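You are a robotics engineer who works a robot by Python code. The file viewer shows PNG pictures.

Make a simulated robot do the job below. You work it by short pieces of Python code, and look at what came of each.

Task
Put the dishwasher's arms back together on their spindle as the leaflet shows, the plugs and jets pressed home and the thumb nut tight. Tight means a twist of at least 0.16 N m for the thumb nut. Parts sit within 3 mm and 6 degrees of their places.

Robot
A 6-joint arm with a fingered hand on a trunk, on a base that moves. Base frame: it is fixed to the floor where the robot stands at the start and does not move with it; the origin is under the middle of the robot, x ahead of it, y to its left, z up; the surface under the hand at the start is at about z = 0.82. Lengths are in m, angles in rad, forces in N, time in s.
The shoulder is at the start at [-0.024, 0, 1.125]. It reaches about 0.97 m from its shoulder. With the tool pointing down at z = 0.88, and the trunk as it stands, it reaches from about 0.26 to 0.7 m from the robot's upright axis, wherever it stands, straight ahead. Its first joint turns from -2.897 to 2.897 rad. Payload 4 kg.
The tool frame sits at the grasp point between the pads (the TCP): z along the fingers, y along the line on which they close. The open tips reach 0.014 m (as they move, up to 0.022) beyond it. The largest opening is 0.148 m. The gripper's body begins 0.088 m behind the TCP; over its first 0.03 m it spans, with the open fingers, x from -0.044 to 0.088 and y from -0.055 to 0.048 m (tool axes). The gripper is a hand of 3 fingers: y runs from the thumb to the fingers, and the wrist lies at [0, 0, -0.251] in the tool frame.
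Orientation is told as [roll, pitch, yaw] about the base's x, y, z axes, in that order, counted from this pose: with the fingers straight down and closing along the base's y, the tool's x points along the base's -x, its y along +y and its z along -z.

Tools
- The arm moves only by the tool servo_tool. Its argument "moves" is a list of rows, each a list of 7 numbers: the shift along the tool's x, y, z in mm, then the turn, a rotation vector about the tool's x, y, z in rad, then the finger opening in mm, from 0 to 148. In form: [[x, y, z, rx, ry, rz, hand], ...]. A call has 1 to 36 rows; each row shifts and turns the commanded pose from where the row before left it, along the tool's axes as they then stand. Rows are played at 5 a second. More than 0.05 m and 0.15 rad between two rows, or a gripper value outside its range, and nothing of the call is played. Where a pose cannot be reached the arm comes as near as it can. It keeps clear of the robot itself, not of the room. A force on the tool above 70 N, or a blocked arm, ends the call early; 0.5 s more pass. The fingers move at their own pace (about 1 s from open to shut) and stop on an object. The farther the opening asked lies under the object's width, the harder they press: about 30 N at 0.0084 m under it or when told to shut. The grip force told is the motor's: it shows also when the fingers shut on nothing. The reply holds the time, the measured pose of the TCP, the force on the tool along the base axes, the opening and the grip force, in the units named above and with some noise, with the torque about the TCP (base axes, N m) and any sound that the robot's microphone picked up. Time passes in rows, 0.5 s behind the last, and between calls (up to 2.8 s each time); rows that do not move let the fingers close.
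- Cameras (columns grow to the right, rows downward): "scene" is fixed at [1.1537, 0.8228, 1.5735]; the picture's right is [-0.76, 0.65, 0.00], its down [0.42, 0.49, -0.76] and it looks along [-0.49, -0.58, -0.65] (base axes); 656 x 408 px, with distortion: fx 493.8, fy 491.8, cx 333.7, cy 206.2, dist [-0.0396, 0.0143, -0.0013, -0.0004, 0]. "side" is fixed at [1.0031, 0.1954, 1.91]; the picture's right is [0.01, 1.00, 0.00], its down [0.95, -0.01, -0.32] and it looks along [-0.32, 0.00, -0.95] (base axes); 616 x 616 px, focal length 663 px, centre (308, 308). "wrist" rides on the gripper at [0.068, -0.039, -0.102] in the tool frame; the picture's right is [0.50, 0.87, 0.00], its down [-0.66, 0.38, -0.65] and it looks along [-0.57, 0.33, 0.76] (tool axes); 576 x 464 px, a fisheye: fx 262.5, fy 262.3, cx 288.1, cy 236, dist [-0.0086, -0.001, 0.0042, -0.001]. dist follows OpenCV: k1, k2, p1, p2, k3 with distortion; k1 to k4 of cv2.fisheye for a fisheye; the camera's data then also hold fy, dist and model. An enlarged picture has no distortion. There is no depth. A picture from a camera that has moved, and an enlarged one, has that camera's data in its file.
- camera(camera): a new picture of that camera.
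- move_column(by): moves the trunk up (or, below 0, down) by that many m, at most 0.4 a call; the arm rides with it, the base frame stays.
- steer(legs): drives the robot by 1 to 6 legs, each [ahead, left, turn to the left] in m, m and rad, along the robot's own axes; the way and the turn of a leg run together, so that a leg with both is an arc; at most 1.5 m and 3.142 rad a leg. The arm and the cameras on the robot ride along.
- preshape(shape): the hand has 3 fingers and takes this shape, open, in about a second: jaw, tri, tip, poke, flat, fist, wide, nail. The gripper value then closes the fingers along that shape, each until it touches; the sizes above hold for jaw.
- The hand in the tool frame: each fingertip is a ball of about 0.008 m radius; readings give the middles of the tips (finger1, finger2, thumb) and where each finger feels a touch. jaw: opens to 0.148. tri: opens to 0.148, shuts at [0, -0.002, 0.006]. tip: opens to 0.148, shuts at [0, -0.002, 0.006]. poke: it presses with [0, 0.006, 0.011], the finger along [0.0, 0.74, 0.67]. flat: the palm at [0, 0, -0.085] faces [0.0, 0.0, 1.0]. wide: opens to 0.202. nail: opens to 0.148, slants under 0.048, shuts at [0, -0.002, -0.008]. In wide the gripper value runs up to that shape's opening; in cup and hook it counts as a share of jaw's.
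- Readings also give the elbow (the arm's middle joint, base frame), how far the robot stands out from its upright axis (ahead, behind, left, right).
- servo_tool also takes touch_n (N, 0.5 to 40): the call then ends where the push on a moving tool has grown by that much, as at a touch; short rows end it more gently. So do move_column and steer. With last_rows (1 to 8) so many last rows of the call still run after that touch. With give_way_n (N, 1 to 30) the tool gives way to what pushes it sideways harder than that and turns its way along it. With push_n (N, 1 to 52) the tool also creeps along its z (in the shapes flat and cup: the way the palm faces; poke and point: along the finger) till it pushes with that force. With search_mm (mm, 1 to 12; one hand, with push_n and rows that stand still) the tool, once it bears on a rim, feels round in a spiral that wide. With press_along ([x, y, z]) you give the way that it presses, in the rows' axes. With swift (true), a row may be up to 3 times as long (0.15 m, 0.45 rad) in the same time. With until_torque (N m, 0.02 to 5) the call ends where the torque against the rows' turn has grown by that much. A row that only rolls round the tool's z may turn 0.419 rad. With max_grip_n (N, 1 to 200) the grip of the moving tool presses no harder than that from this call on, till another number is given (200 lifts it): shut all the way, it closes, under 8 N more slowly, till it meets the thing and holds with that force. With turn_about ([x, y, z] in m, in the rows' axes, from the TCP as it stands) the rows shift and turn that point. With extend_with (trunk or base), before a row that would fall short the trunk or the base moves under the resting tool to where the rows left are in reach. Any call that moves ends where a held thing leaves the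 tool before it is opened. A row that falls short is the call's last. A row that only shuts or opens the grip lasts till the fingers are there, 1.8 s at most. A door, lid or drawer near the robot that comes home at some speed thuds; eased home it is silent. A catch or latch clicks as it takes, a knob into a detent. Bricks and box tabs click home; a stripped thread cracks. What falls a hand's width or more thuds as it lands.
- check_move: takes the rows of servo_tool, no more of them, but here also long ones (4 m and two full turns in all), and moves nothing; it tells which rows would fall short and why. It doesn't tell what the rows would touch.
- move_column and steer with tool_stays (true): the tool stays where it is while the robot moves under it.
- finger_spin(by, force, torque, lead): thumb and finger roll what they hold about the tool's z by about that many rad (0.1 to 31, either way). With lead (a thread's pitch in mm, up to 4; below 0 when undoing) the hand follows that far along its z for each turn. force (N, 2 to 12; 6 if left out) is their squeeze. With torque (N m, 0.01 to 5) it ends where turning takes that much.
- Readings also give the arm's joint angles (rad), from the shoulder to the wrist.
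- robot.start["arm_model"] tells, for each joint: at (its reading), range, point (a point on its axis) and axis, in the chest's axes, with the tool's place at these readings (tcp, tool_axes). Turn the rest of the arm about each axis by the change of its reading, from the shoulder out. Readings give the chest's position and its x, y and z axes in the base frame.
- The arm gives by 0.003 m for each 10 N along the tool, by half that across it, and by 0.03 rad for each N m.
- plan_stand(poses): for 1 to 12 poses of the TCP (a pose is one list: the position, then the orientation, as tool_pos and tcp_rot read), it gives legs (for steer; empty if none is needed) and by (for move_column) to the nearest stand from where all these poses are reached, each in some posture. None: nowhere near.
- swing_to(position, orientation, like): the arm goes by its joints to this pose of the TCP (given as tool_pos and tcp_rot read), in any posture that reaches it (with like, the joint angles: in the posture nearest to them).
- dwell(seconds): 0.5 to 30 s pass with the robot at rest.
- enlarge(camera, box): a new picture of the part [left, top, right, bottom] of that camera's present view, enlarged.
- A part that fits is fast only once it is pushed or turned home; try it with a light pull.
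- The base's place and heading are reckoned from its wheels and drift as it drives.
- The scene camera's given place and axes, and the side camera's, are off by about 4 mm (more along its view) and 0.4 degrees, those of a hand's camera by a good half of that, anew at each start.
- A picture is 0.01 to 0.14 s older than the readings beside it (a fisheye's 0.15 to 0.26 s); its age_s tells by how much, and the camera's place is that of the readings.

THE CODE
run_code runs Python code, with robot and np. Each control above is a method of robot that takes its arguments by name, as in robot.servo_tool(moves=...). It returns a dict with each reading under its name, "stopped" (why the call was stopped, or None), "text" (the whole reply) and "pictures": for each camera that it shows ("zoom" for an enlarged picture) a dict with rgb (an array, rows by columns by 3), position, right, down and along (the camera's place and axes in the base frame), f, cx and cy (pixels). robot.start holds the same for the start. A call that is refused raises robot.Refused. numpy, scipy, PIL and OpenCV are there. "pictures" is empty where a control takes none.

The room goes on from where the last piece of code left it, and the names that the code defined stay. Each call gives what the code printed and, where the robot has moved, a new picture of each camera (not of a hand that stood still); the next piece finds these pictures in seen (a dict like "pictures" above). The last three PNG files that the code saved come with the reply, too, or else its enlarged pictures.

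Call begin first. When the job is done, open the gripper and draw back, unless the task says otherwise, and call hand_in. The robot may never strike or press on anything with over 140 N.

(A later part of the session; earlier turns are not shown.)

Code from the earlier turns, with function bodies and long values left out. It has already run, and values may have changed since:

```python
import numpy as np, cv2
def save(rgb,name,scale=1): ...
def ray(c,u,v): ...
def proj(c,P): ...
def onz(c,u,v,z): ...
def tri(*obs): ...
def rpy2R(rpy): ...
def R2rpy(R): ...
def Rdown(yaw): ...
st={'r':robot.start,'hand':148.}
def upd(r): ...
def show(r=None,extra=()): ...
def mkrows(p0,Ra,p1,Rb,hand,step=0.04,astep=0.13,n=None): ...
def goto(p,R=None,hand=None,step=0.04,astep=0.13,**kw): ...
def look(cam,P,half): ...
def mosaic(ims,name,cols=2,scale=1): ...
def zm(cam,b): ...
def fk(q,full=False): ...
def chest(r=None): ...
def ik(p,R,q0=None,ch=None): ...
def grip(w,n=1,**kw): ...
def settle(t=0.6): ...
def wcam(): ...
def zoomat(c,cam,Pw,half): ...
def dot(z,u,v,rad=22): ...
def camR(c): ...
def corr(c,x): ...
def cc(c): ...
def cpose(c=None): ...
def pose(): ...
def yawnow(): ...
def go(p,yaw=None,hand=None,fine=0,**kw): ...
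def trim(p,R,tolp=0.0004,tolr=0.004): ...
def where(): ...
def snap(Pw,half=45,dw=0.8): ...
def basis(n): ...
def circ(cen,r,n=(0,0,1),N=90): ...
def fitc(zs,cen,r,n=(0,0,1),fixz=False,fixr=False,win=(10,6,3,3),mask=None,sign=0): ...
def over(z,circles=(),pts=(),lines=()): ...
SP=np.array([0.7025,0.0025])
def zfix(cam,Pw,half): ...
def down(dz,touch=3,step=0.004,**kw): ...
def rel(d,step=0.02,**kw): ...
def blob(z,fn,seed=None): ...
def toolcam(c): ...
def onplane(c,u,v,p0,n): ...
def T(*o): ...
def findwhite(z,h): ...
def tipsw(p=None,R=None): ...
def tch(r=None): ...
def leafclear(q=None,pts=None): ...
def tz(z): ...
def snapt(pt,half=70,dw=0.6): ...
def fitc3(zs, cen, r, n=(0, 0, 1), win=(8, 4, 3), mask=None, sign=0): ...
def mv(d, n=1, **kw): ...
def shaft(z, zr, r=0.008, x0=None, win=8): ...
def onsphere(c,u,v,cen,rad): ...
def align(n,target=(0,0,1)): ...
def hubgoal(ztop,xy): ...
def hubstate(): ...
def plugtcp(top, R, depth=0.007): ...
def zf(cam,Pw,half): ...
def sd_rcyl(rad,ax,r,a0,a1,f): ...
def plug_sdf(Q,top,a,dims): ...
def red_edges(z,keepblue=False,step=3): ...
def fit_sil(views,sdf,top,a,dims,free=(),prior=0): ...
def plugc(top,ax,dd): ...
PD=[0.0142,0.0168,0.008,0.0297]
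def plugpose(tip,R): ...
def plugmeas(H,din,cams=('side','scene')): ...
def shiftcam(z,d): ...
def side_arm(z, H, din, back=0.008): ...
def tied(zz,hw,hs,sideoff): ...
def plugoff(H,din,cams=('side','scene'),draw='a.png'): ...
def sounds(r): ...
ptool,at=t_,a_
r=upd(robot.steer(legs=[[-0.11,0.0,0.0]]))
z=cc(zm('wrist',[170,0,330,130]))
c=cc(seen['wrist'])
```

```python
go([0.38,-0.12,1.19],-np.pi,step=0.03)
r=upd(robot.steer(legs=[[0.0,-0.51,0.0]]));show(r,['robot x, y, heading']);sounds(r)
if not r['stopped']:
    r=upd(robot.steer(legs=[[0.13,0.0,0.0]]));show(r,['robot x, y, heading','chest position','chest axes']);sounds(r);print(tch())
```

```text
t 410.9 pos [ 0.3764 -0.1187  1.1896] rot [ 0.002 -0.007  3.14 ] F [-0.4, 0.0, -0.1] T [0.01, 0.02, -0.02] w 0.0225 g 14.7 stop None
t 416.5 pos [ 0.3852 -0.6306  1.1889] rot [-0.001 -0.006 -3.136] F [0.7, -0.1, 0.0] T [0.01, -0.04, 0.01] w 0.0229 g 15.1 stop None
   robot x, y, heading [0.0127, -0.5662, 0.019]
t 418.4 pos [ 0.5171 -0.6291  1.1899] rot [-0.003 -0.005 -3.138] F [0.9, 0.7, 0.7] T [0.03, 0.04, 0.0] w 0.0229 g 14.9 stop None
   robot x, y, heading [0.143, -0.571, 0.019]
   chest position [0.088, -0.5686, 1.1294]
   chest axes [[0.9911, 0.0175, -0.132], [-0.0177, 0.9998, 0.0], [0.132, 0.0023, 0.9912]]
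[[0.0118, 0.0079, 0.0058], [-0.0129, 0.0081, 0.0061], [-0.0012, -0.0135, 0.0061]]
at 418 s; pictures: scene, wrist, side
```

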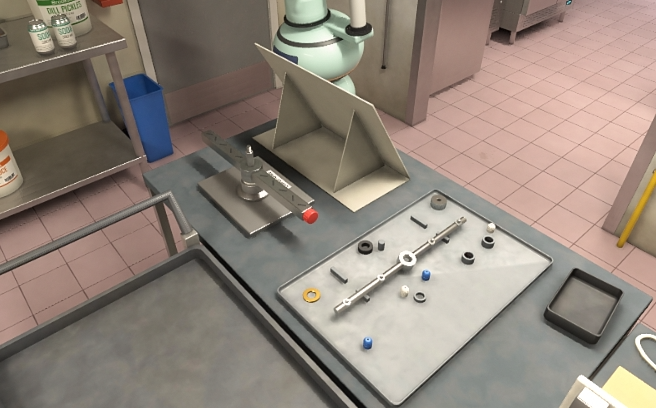

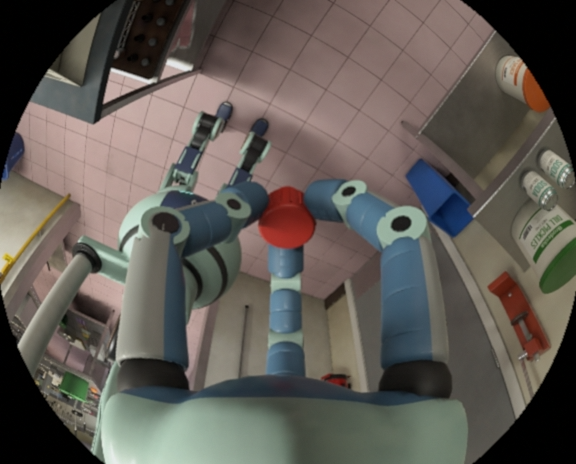

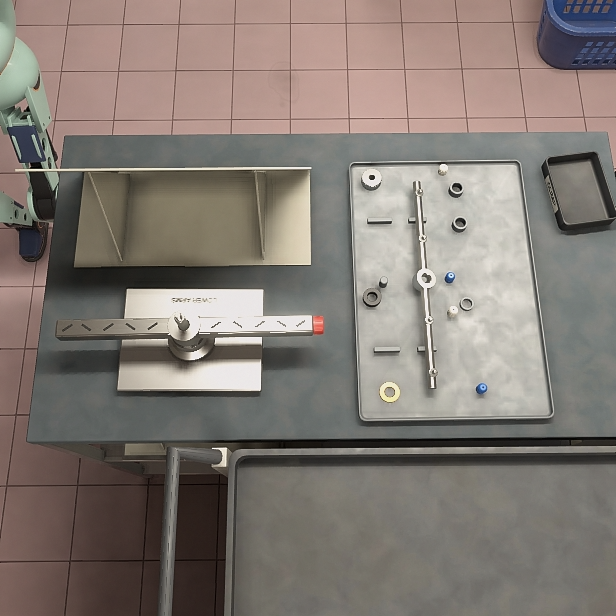

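```python
go([0.68,-0.38,1.08],-np.pi,step=0.03)
Rins2=rpy2R([-np.pi/2,0,np.pi])
goto([0.69,-0.33,1.02],Rins2,astep=0.08)
goto([0.705,-0.31,0.97],Rins2,step=0.015,touch_n=5);show(extra=['joint angles','elbow'])
z,zt,p,R=snapt([0,0,0.005],60);t_,a_,dd,e=fit_sil([(zt,red_edges(zt),1)],plug_sdf,ptool,at,PD);print(t_,a_,e,p,R2rpy(R))
ze=snap([0.708,-0.2015,0.894],45,0);zsp=snap([*SP,0.93],45,0)
mosaic([over(ze,pts=[[0.708,-0.2015,0.894]]),over(zsp,pts=[[*SP,0.963]]),zf('side',[0.708,-0.2,0.894],60)['rgb'],zf('scene',[0.708,-0.24,0.91],45)['rgb']],'a.png',cols=2)
```

```text
t 421.1 pos [ 0.6817 -0.3783  1.0814] rot [ 0.001 -0.007 -3.138] F [0.0, 0.0, -0.1] T [0.01, 0.01, 0.0] w 0.0229 g 15.3 stop None
t 425.6 pos [ 0.6903 -0.3301  1.0191] rot [-1.575  0.008 -3.142] F [0.2, 0.0, -0.3] T [-0.01, -0.02, 0.03] w 0.0229 g 14.7 stop None
t 428.3 pos [ 0.7048 -0.3104  0.9717] rot [-1.573 -0.004  3.133] F [-0.4, -0.2, 0.3] T [-0.02, 0.0, 0.01] w 0.0229 g 15.3 stop None
t 428.3 pos [ 0.7048 -0.3104  0.9717] rot [-1.573 -0.004  3.133] F [-0.4, -0.2, 0.3] T [-0.02, 0.0, 0.01] w 0.0229 g 15.3 stop None
   joint angles [0.005, 1.042, 0.0, 1.375, 1.59, 1.562, 0.597]
   elbow [0.4787, -0.565, 1.2359]
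[-0.0008  0.0016 -0.0019] [ 0.001  -0.0027  1.    ] 0.083 [ 0.7049 -0.3095  0.9709] [-1.5733 -0.0048  3.1345]
at 429 s; pictures: scene, wrist, side, a.png
```

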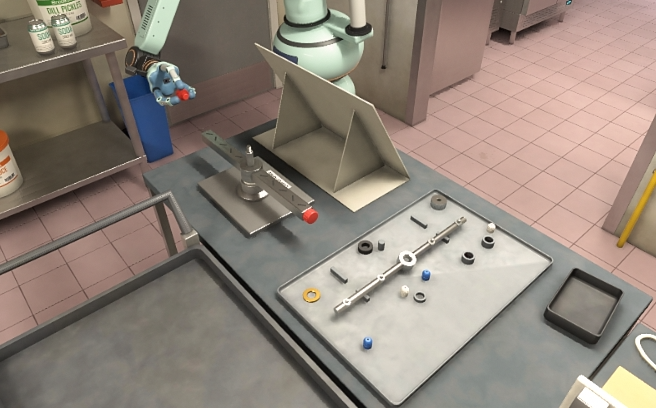

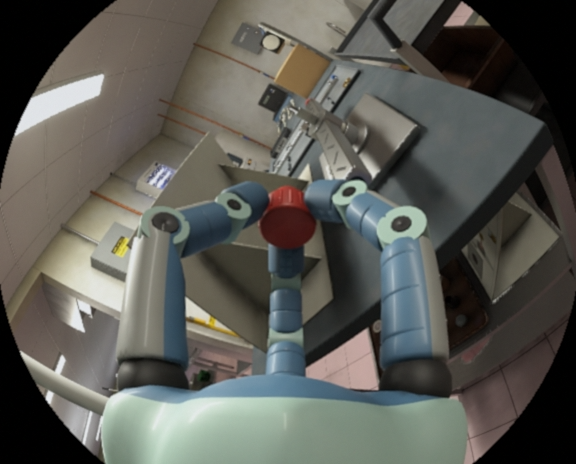

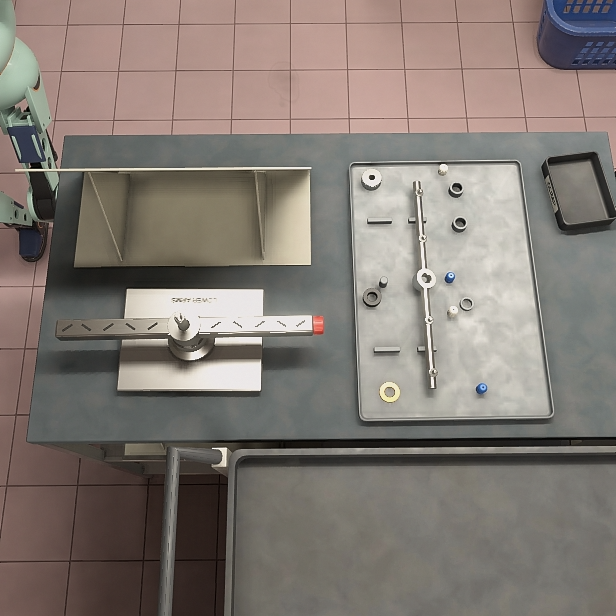

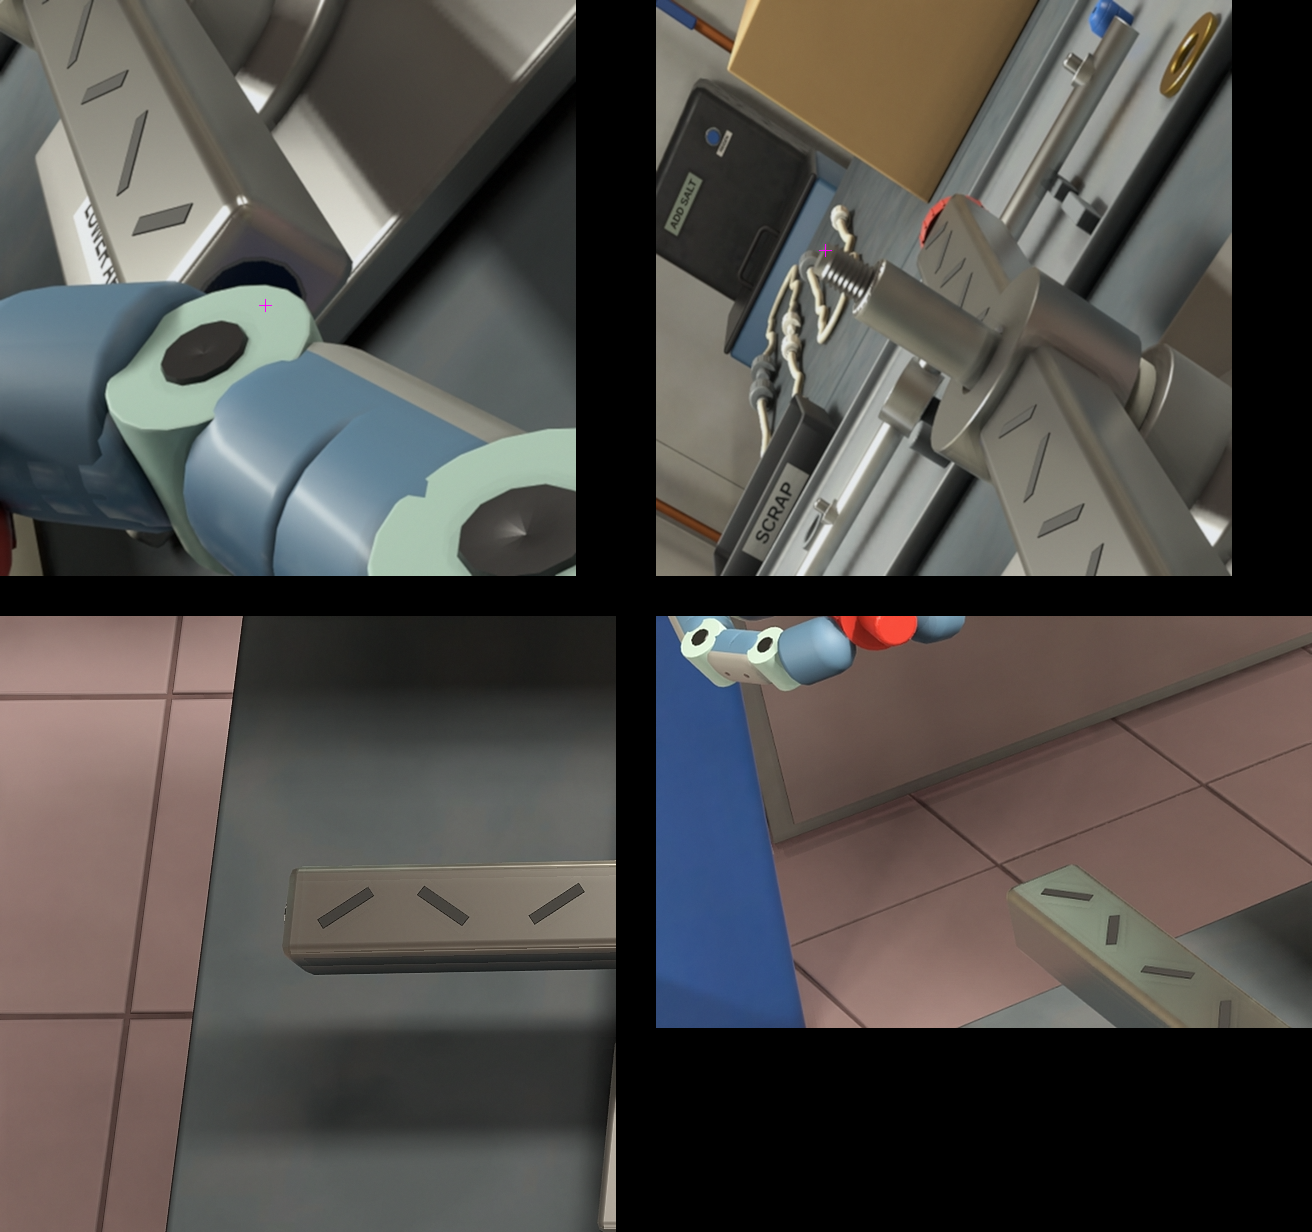

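```python
hv=[]
H2=np.array([0.705,-0.2015,0.894])
for pp in ([0.72,-0.30,0.92],[0.69,-0.29,0.90],[0.706,-0.275,0.897]):
    goto(pp,Rins2,step=0.008,touch_n=5);hv.append(snap(H2,45))
    print(cpose()[0])
zsp=snap([*SP,0.93],45,0)
def darkblob(z,Pw,rad=120,thr=45):
    u,v=proj(z,Pw)[0];m=(z['rgb'].max(2)<thr).astype(np.uint8);m=cv2.morphologyEx(m,cv2.MORPH_OPEN,np.ones((7,7),np.uint8))
    n,lab,stt,cen=cv2.connectedComponentsWithStats(m)
    ks=[i for i in range(1,n) if stt[i,4]>1500];k=min(ks,key=lambda i:np.hypot(cen[i][0]-u,cen[i][1]-v));return cen[k]
mosaic([z_['rgb'] for z_ in hv]+[zsp['rgb']],'a.png')
```

```text
t 431.6 pos [ 0.7195 -0.2995  0.9185] rot [-1.567  0.005 -3.138] F [0.3, 0.2, 0.3] T [-0.01, 0.0, 0.01] w 0.0236 g 14.5 stop None
[ 0.7202 -0.3002  0.9198]
t 434.4 pos [ 0.6888 -0.2909  0.8996] rot [-1.567  0.005 -3.138] F [0.4, -0.9, 0.2] T [0.01, -0.01, -0.01] w 0.0235 g 14.8 stop None
[ 0.6896 -0.2896  0.9009]
t 436.6 pos [ 0.7064 -0.2759  0.8957] rot [-1.572 -0.003  3.137] F [0.0, -0.2, -0.2] T [0.01, 0.0, -0.01] w 0.0235 g 14.7 stop None
[ 0.7064 -0.2754  0.896 ]
at 437 s; pictures: scene, wrist, side, a.png
```

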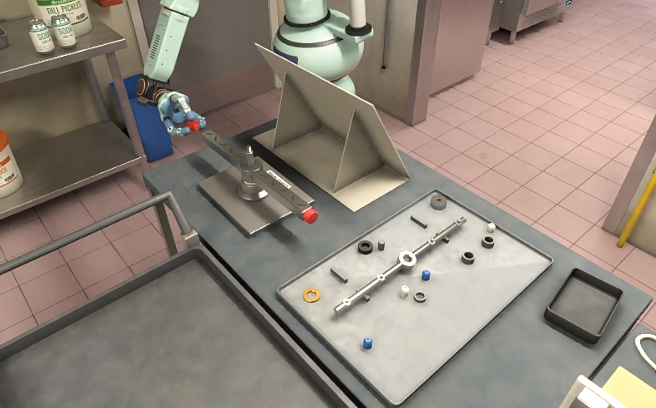

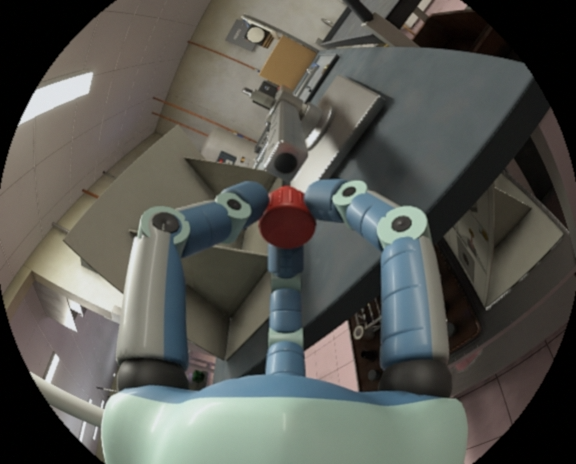

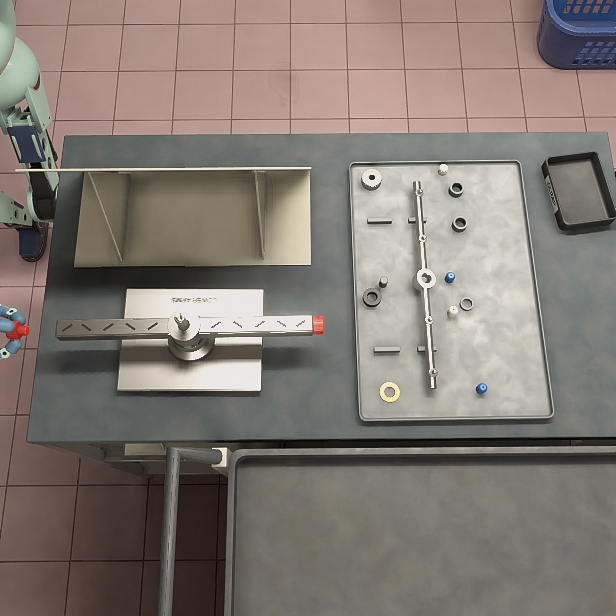

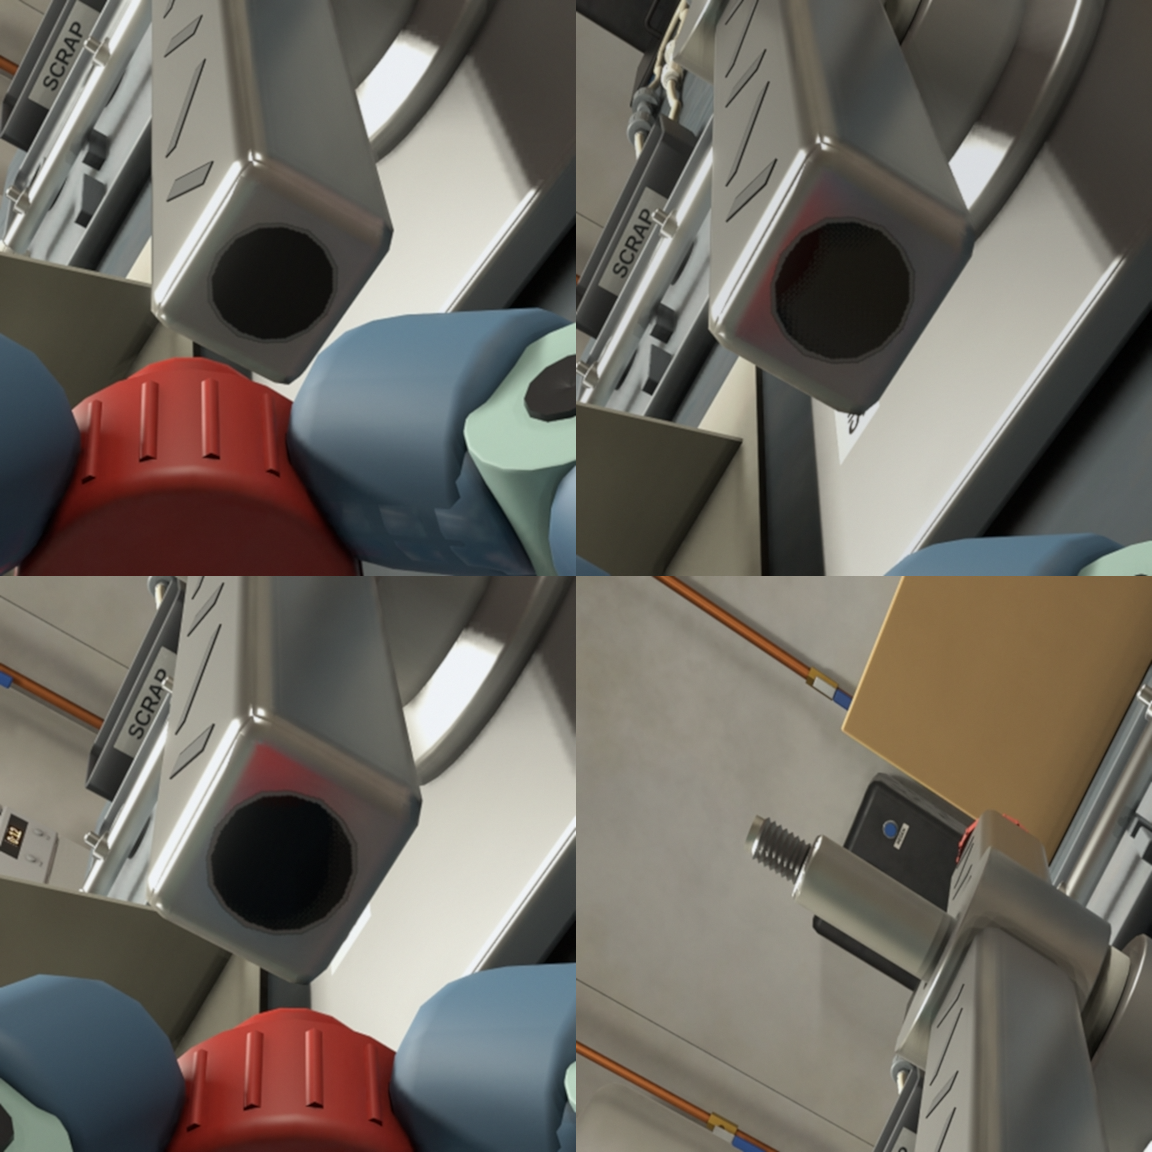

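```python
g=tri((hv[0],273,283),(hv[1],843-576,290),(hv[2],282,863-576));print(g)
fe=fitc(hv,g[0],0.0085,n=(0,1,0),fixr=True,sign=1,win=(8,4,3));print(fe)
for z_ in hv: print(fitc([z_],fe[0][:3],0.0085,n=(0,1,0),fixr=True,sign=1,win=(8,4,3)))
spt=onplane(zsp,755-576,836-576,[0,fe[0][1]+0.204,0],[0,1,0]);print('spindle top',spt)
# world (old frame) picture of the arm by the side camera
zs=zf('side',[0.708,-0.21,0.894],50);zs2=zf('side',[0.695,0.18,0.894],50)
z,zt,p,R=snapt([0,0,0.02],60);t_,a_,dd,e=fit_sil([(zt,red_edges(zt),1)],plug_sdf,ptool,at,PD);print('in hand',t_,a_,e,'tip',p+R@(t_+a_*PD[3]),R@a_)
mosaic([zs['rgb'],zs2['rgb'],zf('scene',[0.708,-0.24,0.895],35)['rgb']],'a.png',cols=3)
```

```text
(array([ 0.7047, -0.1971,  0.8953]), [0.0002, 0.0002, 0.0004])
(array([ 0.7051, -0.1988,  0.8958,  0.0085]), 1.02)
(array([ 0.7065, -0.2014,  0.8968,  0.0085]), 0.47)
(array([ 0.7056, -0.2005,  0.8962,  0.0085]), 0.48)
(array([ 0.7055, -0.2004,  0.8957,  0.0085]), 0.48)
spindle top [0.6993 0.0052 0.9617]
in hand [-0.0012  0.0017 -0.0014] [ 0.0069 -0.0062  1.    ] 0.091 tip [ 0.7055 -0.2471  0.8946] [0.0122 0.9999 0.0084]
at 438 s; pictures: scene, wrist, side, a.png
```

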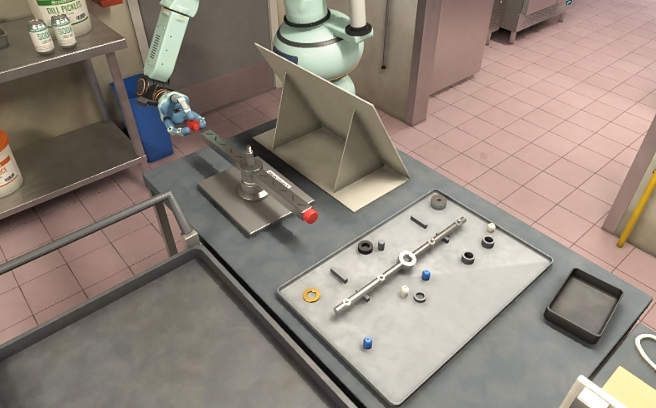

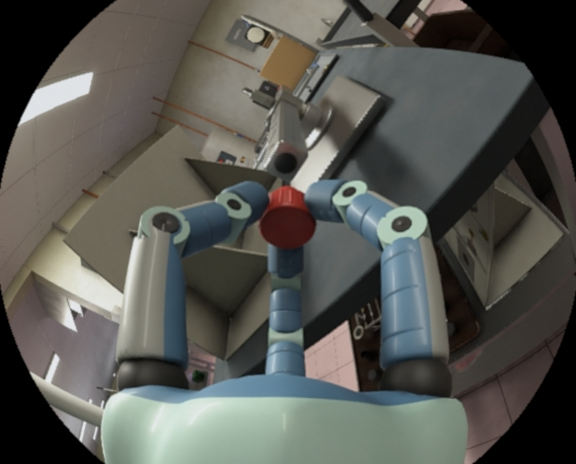

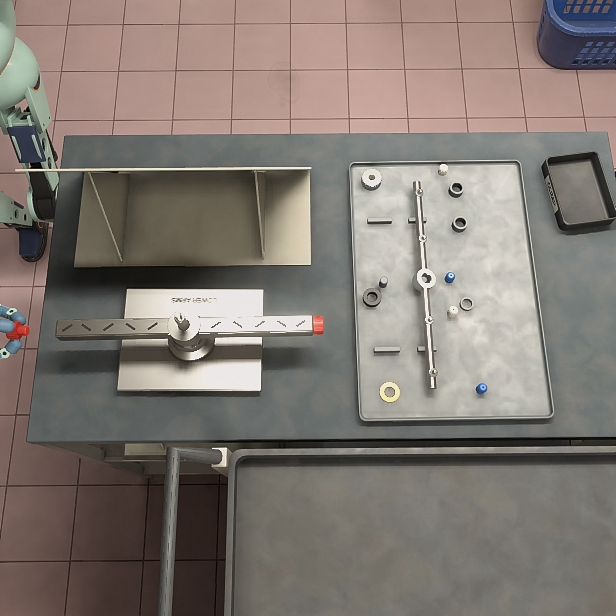

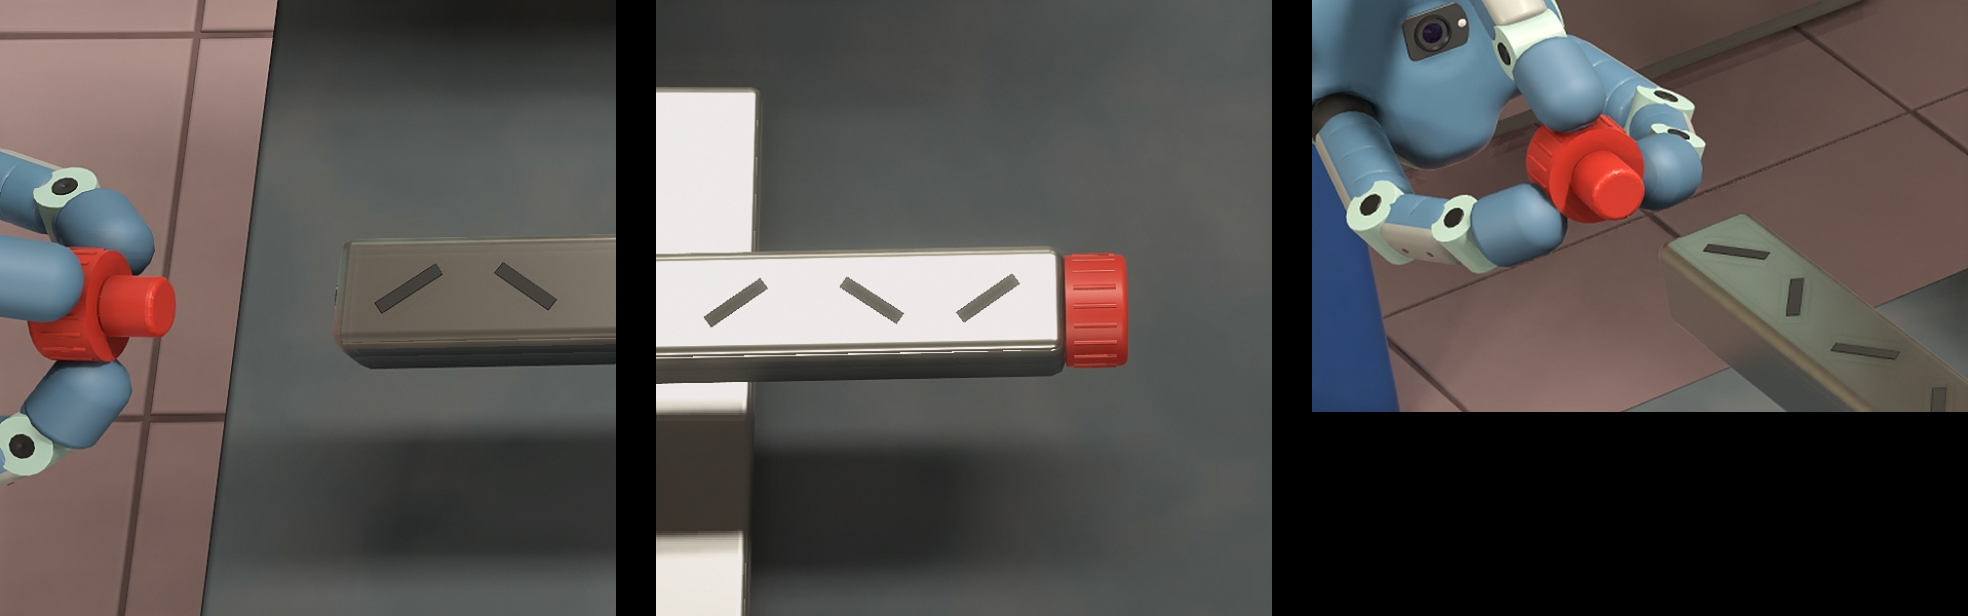

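```python
zsc_=zf('scene',[0.708,-0.24,0.895],35);zsc3=zf('scene',[0.695,0.19,0.895],35)
sl=tri((zs,408.5,288.5),(zsc_,1736-1312,251.5));print('slot -y',sl)
def slotcen(z,Pw,rad=45):
    u,v=proj(z,Pw)[0];return u,v
slp=onz(zs2,988-656,298,0.9067);print('slot +y',slp)
dold=slp-sl[0];dold[2]=0;dold/=np.linalg.norm(dold);print(dold)
Hold=sl[0]-dold*0.0182+[0,0,-0.0122];print('hole by fixed cams',Hold)
H=np.array([0.7055,-0.2000,0.8957]);din=np.array([-0.030,1,0]);din/=np.linalg.norm(din)
ptool,at=t_,a_
Ri=align(Rins2@at,din)@Rins2;print(R2rpy(Ri))
goto(plugpose(H-din*0.018,Ri),Ri,step=0.004,astep=0.02,touch_n=4);trim(plugpose(H-din*0.015,Ri),Ri)
def plugoff2(H,din):
    z,zt,p,R=snapt([0,0,0.02],60)
    t_,a_,dd,e=fit_sil([(zt,red_edges(zt),1)],plug_sdf,ptool,at,PD);top=p+R@t_;ax=R@a_
    hw=fitc([z],H,0.0085,n=din,fixz=True,fixr=True,sign=1,win=(10,5,3),mask=lambda z,P_:np.array([z['rgb'][int(v),int(u),0]<int(z['rgb'][int(v),int(u),1])+40 and z['rgb'][int(v),int(u),2]<int(z['rgb'][int(v),int(u),0])+25 for u,v in proj(z,P_)]))
    d=hw[0][:3]-(top+ax*PD[3]);print('wrist: hand',t_,a_,e,'ax',ax,hw,'off',d-din*(d@din),d@din)
    zz=[zf('side',Hold-din*0.015,50),zf('scene',Hold-din*0.015,30)]
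    t2,a2,dd,e=fit_sil([(z_,red_edges(z_),1) for z_ in zz],plug_sdf,top+Hold-H,ax,PD)
    d2=Hold-(t2+a2*PD[3]);print('fixed: ax',a2,e,'off',d2-dold*(d2@dold),d2@dold)
    mosaic([over(z,plugc(top,ax,PD)+[(hw[0],din)])]+[over(z_,plugc(t2,a2,PD)+[(np.r_[Hold,0.0085],dold)]) for z_ in zz],'a.png',cols=3)
    return d,d2
d,d2=plugoff2(H,din)
```

```text
slot -y (array([ 0.7074, -0.1796,  0.9101]), [0.0005, 0.0005])
slot +y [0.696  0.1869 0.9067]
[-0.031   0.9995  0.    ]
hole by fixed cams [ 0.708  -0.1978  0.8979]
[-1.5646  0.0001 -3.1047]
t 440.1 pos [ 0.7089 -0.2474  0.8976] rot [-1.564  0.002 -3.105] F [0.1, 1.3, -0.3] T [-0.02, 0.04, 0.04] w 0.0233 g 14.8 stop None
wrist: hand [-0.0012  0.0016 -0.0015] [ 0.0244 -0.0065  0.9997] 0.1 ax [-0.0124  0.9999 -0.001 ] (array([ 0.7057, -0.2   ,  0.8959,  0.0085]), 0.26) off [-0.001  -0.     -0.0007] 0.016396315789484146
fixed: ax [-0.0486  0.9969 -0.0618] 0.266 off [ 0.      0.     -0.0001] 0.01677853810358781
at 442 s; pictures: scene, wrist, side, a.png
```

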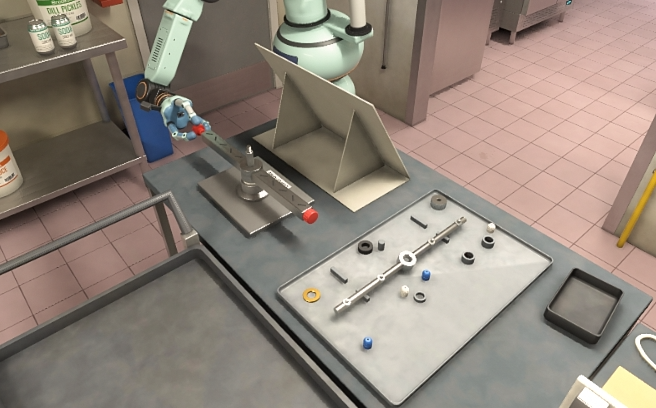

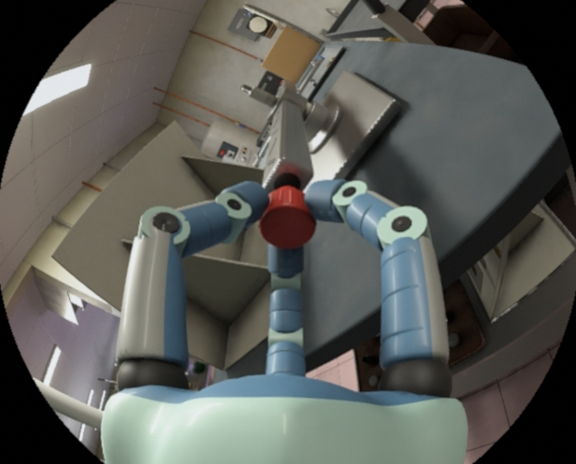

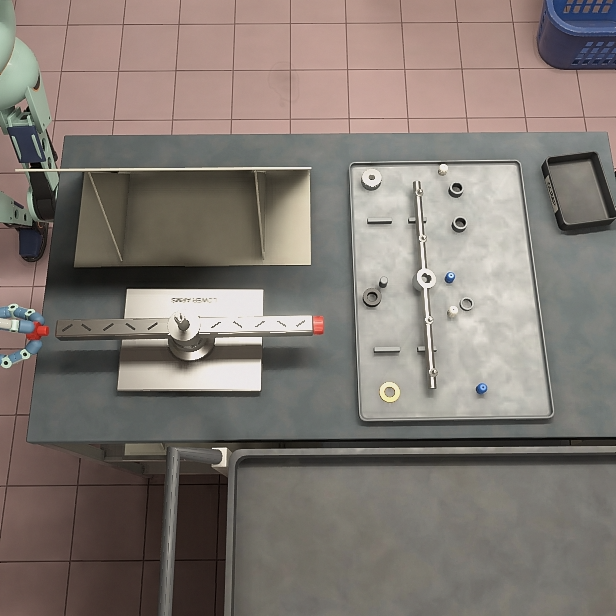

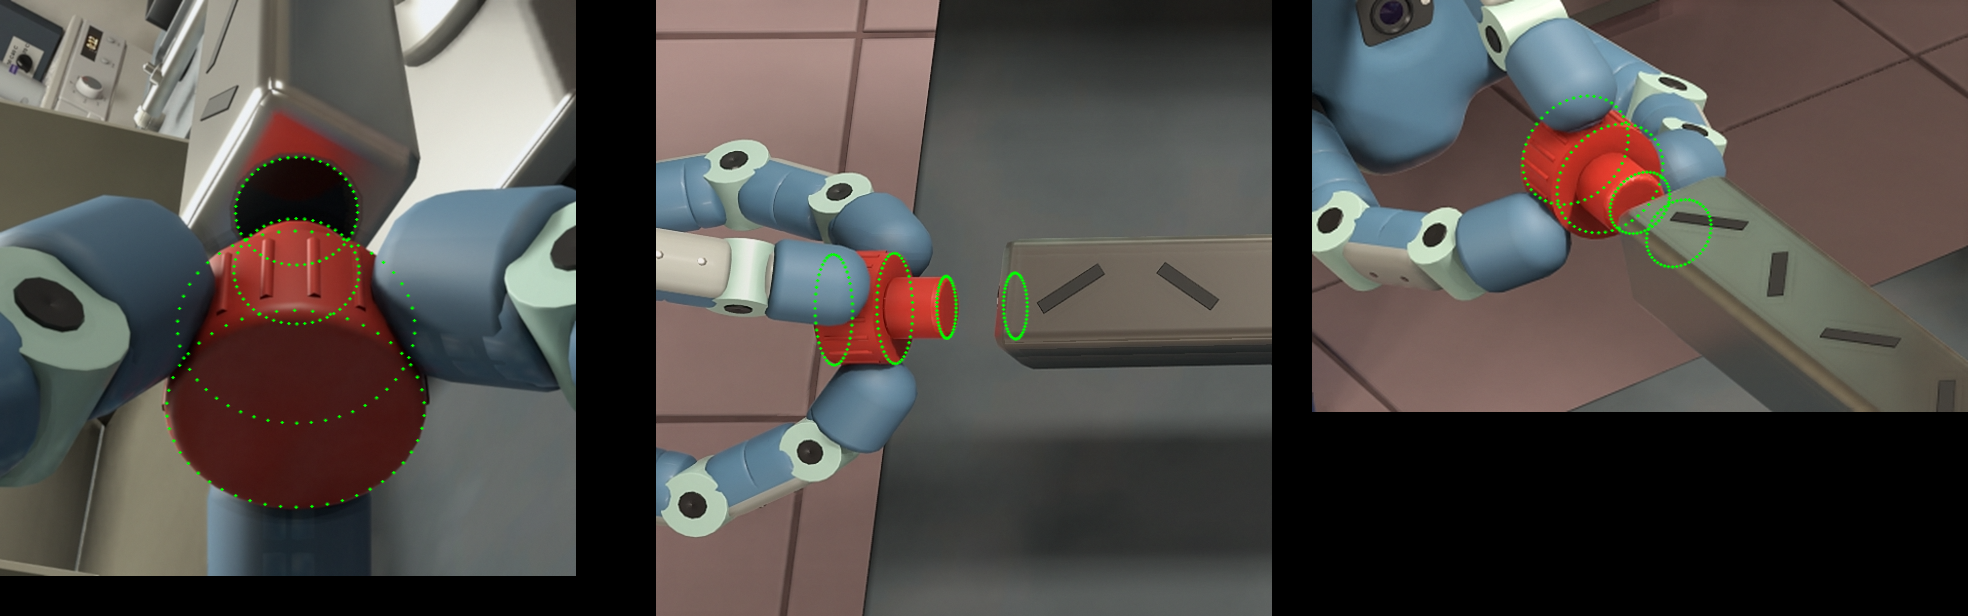

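```python
mv(np.array([-0.0005,0,-0.0004])+din*0.012,6,touch_n=3)
d,d2=plugoff2(H,din)
```

```text
t 443.6 pos [ 0.7073 -0.2309  0.8972] rot [-1.564  0.002 -3.105] F [0.1, -0.9, 0.0] T [0.02, 0.0, 0.01] w 0.0233 g 15.2 stop None
wrist: hand [-0.0008  0.0015 -0.0035] [ 0.1227 -0.0837  0.9889] 0.653 ax [0.0853 0.9935 0.0753] (array([ 0.706 , -0.2   ,  0.8948,  0.0085]), 0.29) off [-0.0036 -0.0001 -0.0028] 0.00613484573713135
fixed: ax [-0.0978  0.9916 -0.0848] 0.351 off [0.0008 0.     0.0013] 0.0057476915364786125
at 444 s; pictures: scene, wrist, side, a.png
```

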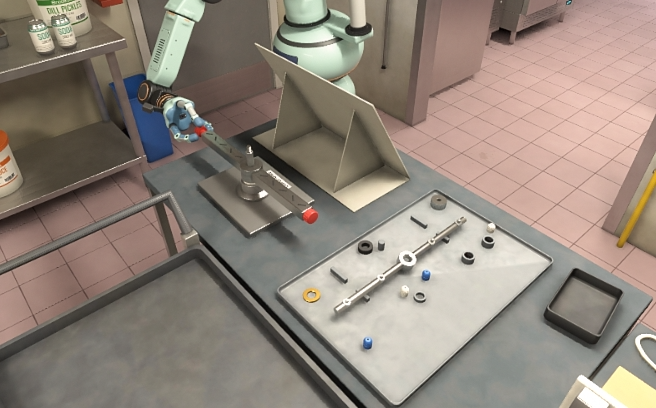

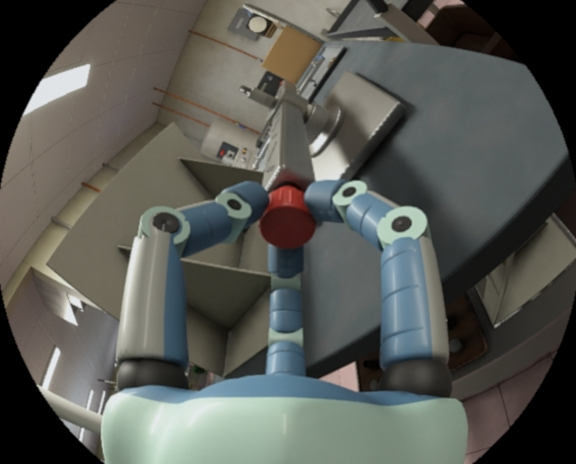

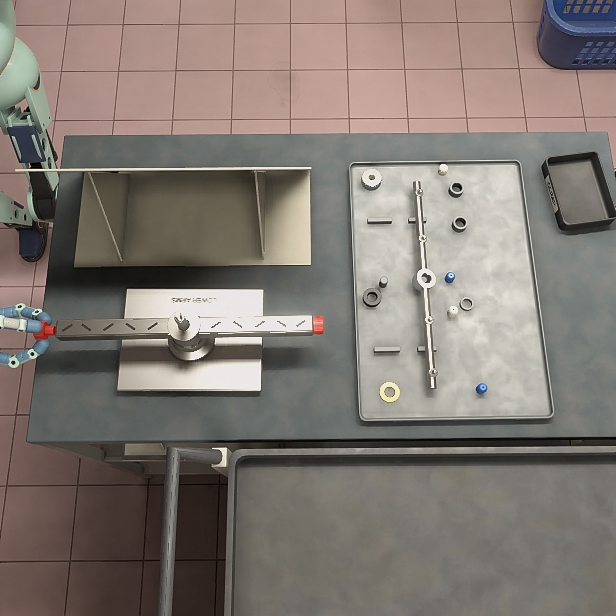

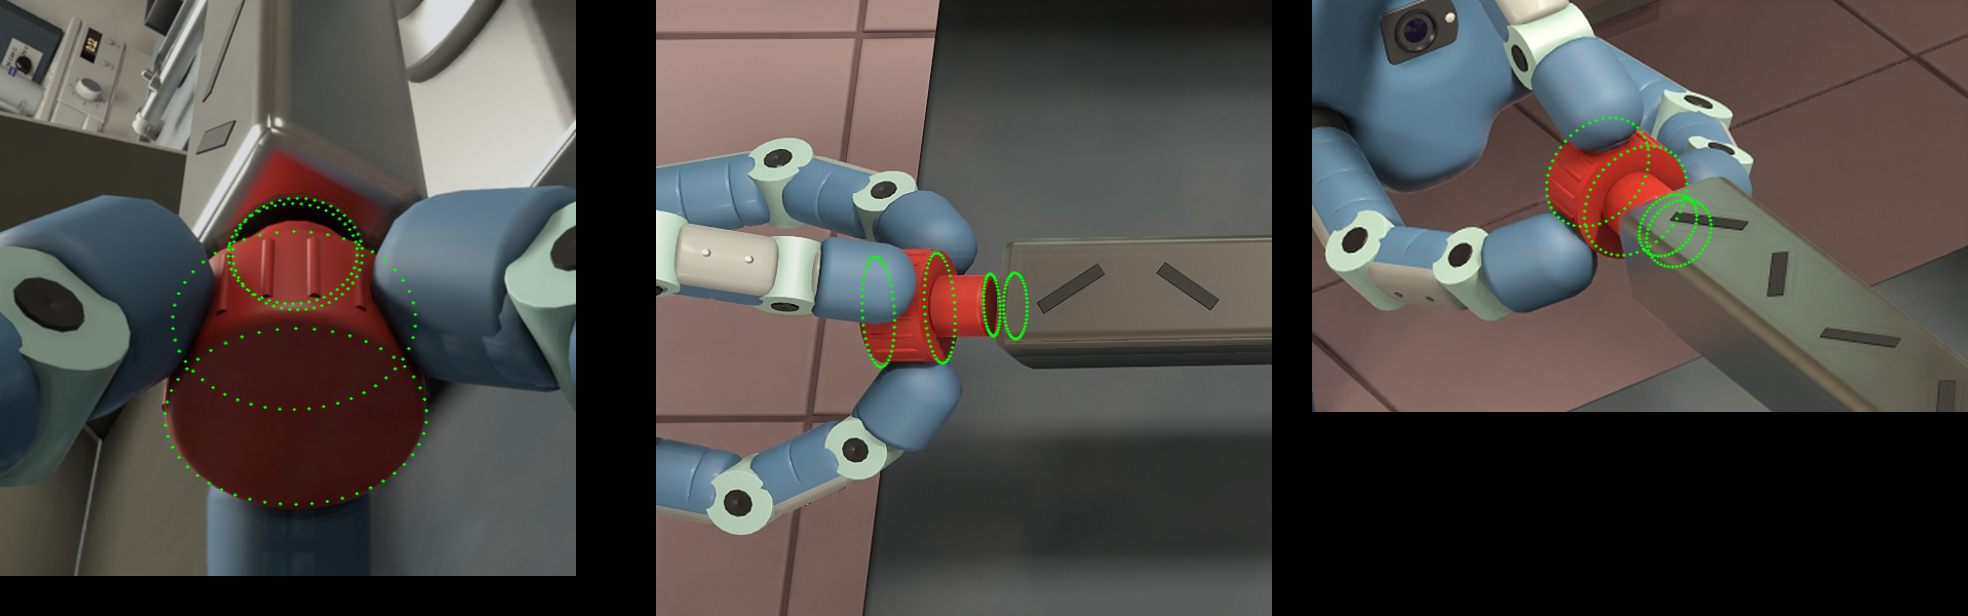

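```python
ptool=np.array([-0.0012,0.0016,-0.0015]);at=np.array([0.012,-0.006,1]);at/=np.linalg.norm(at)
p,R=pose();tip=p+R@(ptool+PD[3]*at);d=np.array([0.706,-0.2,0.8948])-tip;lat_=d-din*(d@din);print(tip,lat_,d@din)
lat_=np.clip(lat_,-0.001,0.001)*0.6
mv(lat_+din*0.002,2,touch_n=3)
r=mv(din*0.012,12,touch_n=5);sounds(r)
z,zt,p,R=snapt([0,0,0.02],60);print(p,st['r']['mean force'])
mosaic([z['rgb'],zf('side',Hold,50)['rgb'],zf('scene',Hold,30)['rgb']],'a.png',cols=3)
```

```text
[ 0.7061 -0.2038  0.8952] [ 0.      0.     -0.0004] 0.0038460682434149967
t 445.1 pos [ 0.7086 -0.2286  0.8964] rot [-1.564  0.002 -3.105] F [-0.1, 0.2, -0.7] T [0.03, 0.0, 0.03] w 0.0233 g 15.1 stop None
t 448.0 pos [ 0.7068 -0.2197  0.8984] rot [-1.564  0.002 -3.106] F [-0.8, -4.4, -0.7] T [-0.05, -0.01, 0.0] w 0.0236 g 15.1 stop None
[ 0.707  -0.2196  0.8987] [-0.04, -4.01, -0.01]
at 449 s; pictures: scene, wrist, side, a.png
```

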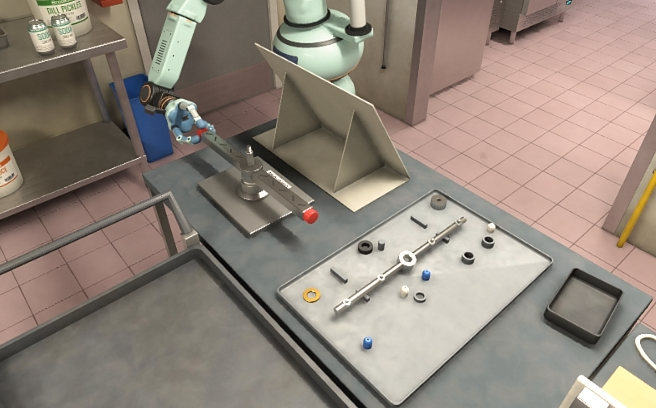

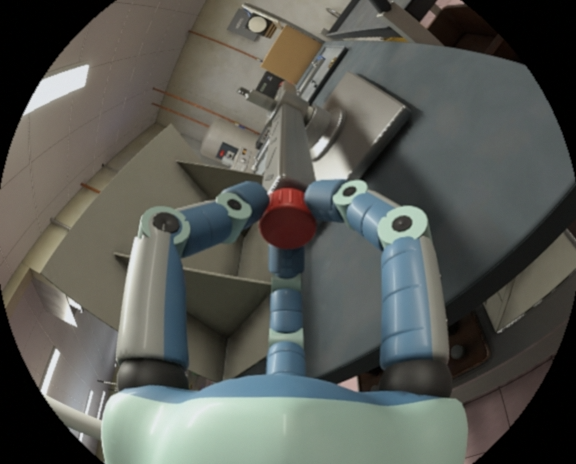

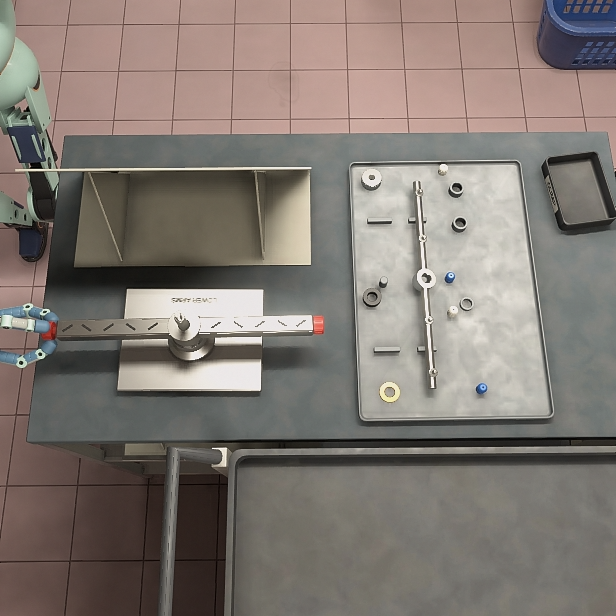

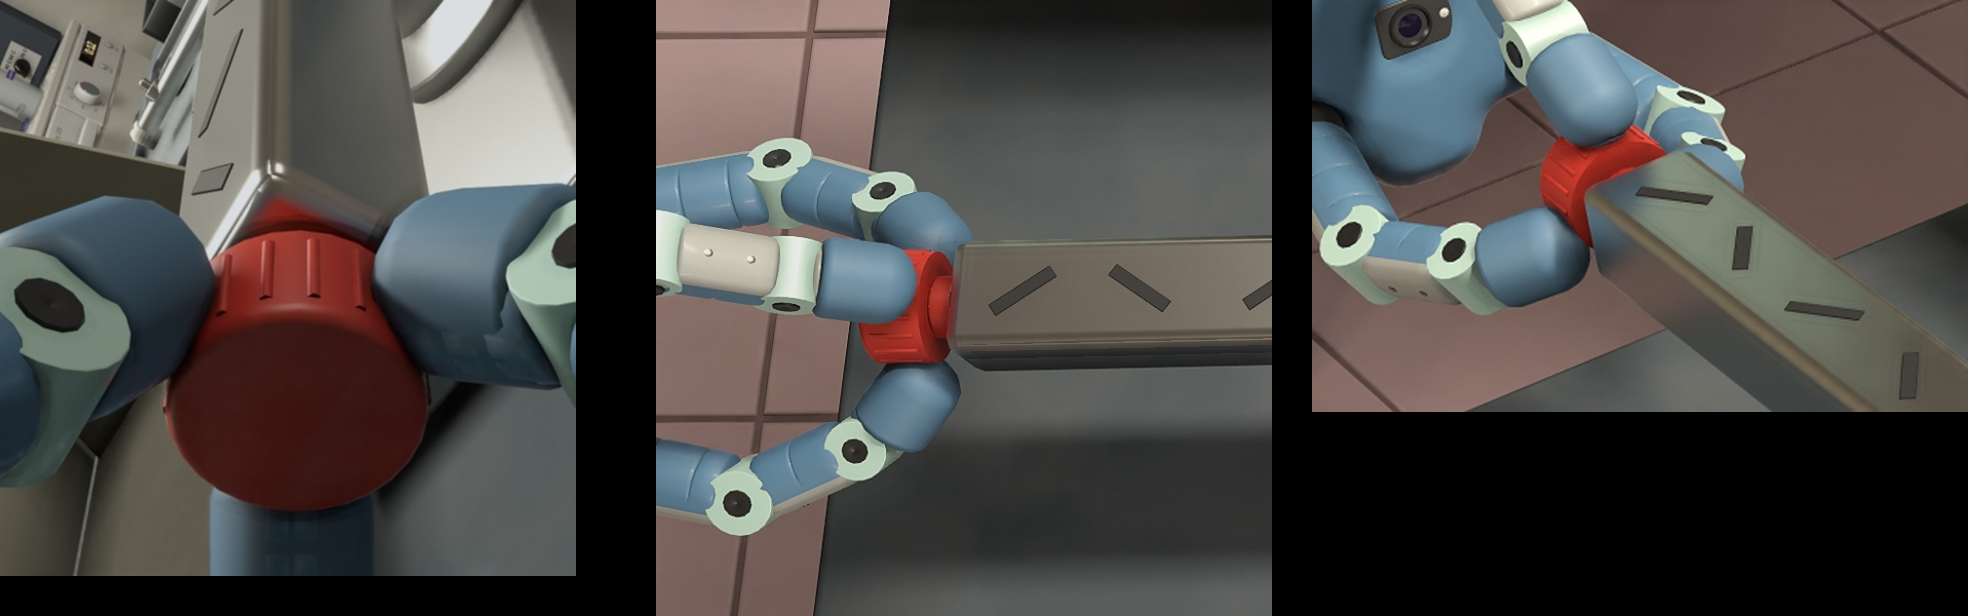

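```python
r=grip(0,2,max_grip_n=25);show()
snapd=False
for i in range(8):
    r=mv(din*0.002,2,touch_n=10);sounds(r);snapd|='snap' in r['text'];r=settle(0.5);sounds(r);snapd|='snap' in r['text'];print('   mean',r['mean force'],pose()[0])
    if snapd or r['mean force'][1]<-17: break
z,zt,p,R=snapt([0,0,0.02],60)
mosaic([z['rgb'],zf('side',Hold,50)['rgb'],zf('scene',Hold,30)['rgb']],'a.png',cols=3)
```

```text
t 449.5 pos [ 0.7067 -0.2193  0.8984] rot [-1.564  0.002 -3.106] F [-0.3, -4.0, 0.0] T [0.01, -0.04, -0.03] w 0.0242 g 24.8 stop None
t 450.4 pos [ 0.7073 -0.22    0.8967] rot [-1.564  0.002 -3.106] F [0.1, -4.7, 0.4] T [-0.03, -0.02, -0.02] w 0.0242 g 25.0 stop None
   mean [0.26, -5.46, -0.09] [ 0.7075 -0.2184  0.8982]
t 451.8 pos [ 0.7072 -0.2181  0.8971] rot [-1.564  0.002 -3.106] F [-0.1, -7.7, 0.4] T [-0.01, -0.03, 0.0] w 0.0242 g 25.4 stop None
   mean [0.28, -7.4, 1.33] [ 0.7086 -0.2187  0.8969]
t 453.2 pos [ 0.7079 -0.2165  0.8967] rot [-1.564  0.002 -3.106] F [-0.1, -9.1, 0.2] T [0.0, -0.03, 0.02] w 0.0245 g 25.3 stop None
   mean [0.26, -10.5, 0.5] [ 0.7075 -0.2172  0.8979]
t 454.6 pos [ 0.7072 -0.2159  0.8971] rot [-1.562  0.001 -3.106] F [0.3, -13.1, 2.1] T [0.0, 0.01, 0.0] w 0.0248 g 24.9 stop None
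   mean [0.33, -11.94, 1.37] [ 0.7075 -0.2156  0.8965]
t 456.0 pos [ 0.7083 -0.2142  0.8959] rot [-1.56   0.001 -3.105] F [-0.1, -11.8, 0.2] T [-0.03, 0.0, 0.05] w 0.0249 g 24.8 stop None
   mean [0.38, -11.3, 0.76] [ 0.7083 -0.2141  0.8963]
t 457.4 pos [ 0.708  -0.2141  0.8958] rot [-1.56   0.001 -3.106] F [0.8, -15.7, 0.2] T [-0.08, -0.01, 0.01] w 0.0246 g 25.3 stop None
   mean [0.57, -15.37, 0.64] [ 0.708  -0.214   0.8962]
t 458.6 pos [ 0.7088 -0.2139  0.8959] rot [-1.562 -0.001 -3.106] F [0.7, -19.4, 0.1] T [-0.12, 0.04, 0.07] w 0.025 g 25.3 stop None
   SOUND ['heard: snap']
   mean [-0.11, -20.07, 0.29] [ 0.7085 -0.2137  0.8963]
at 460 s; pictures: scene, wrist, side, a.png
```

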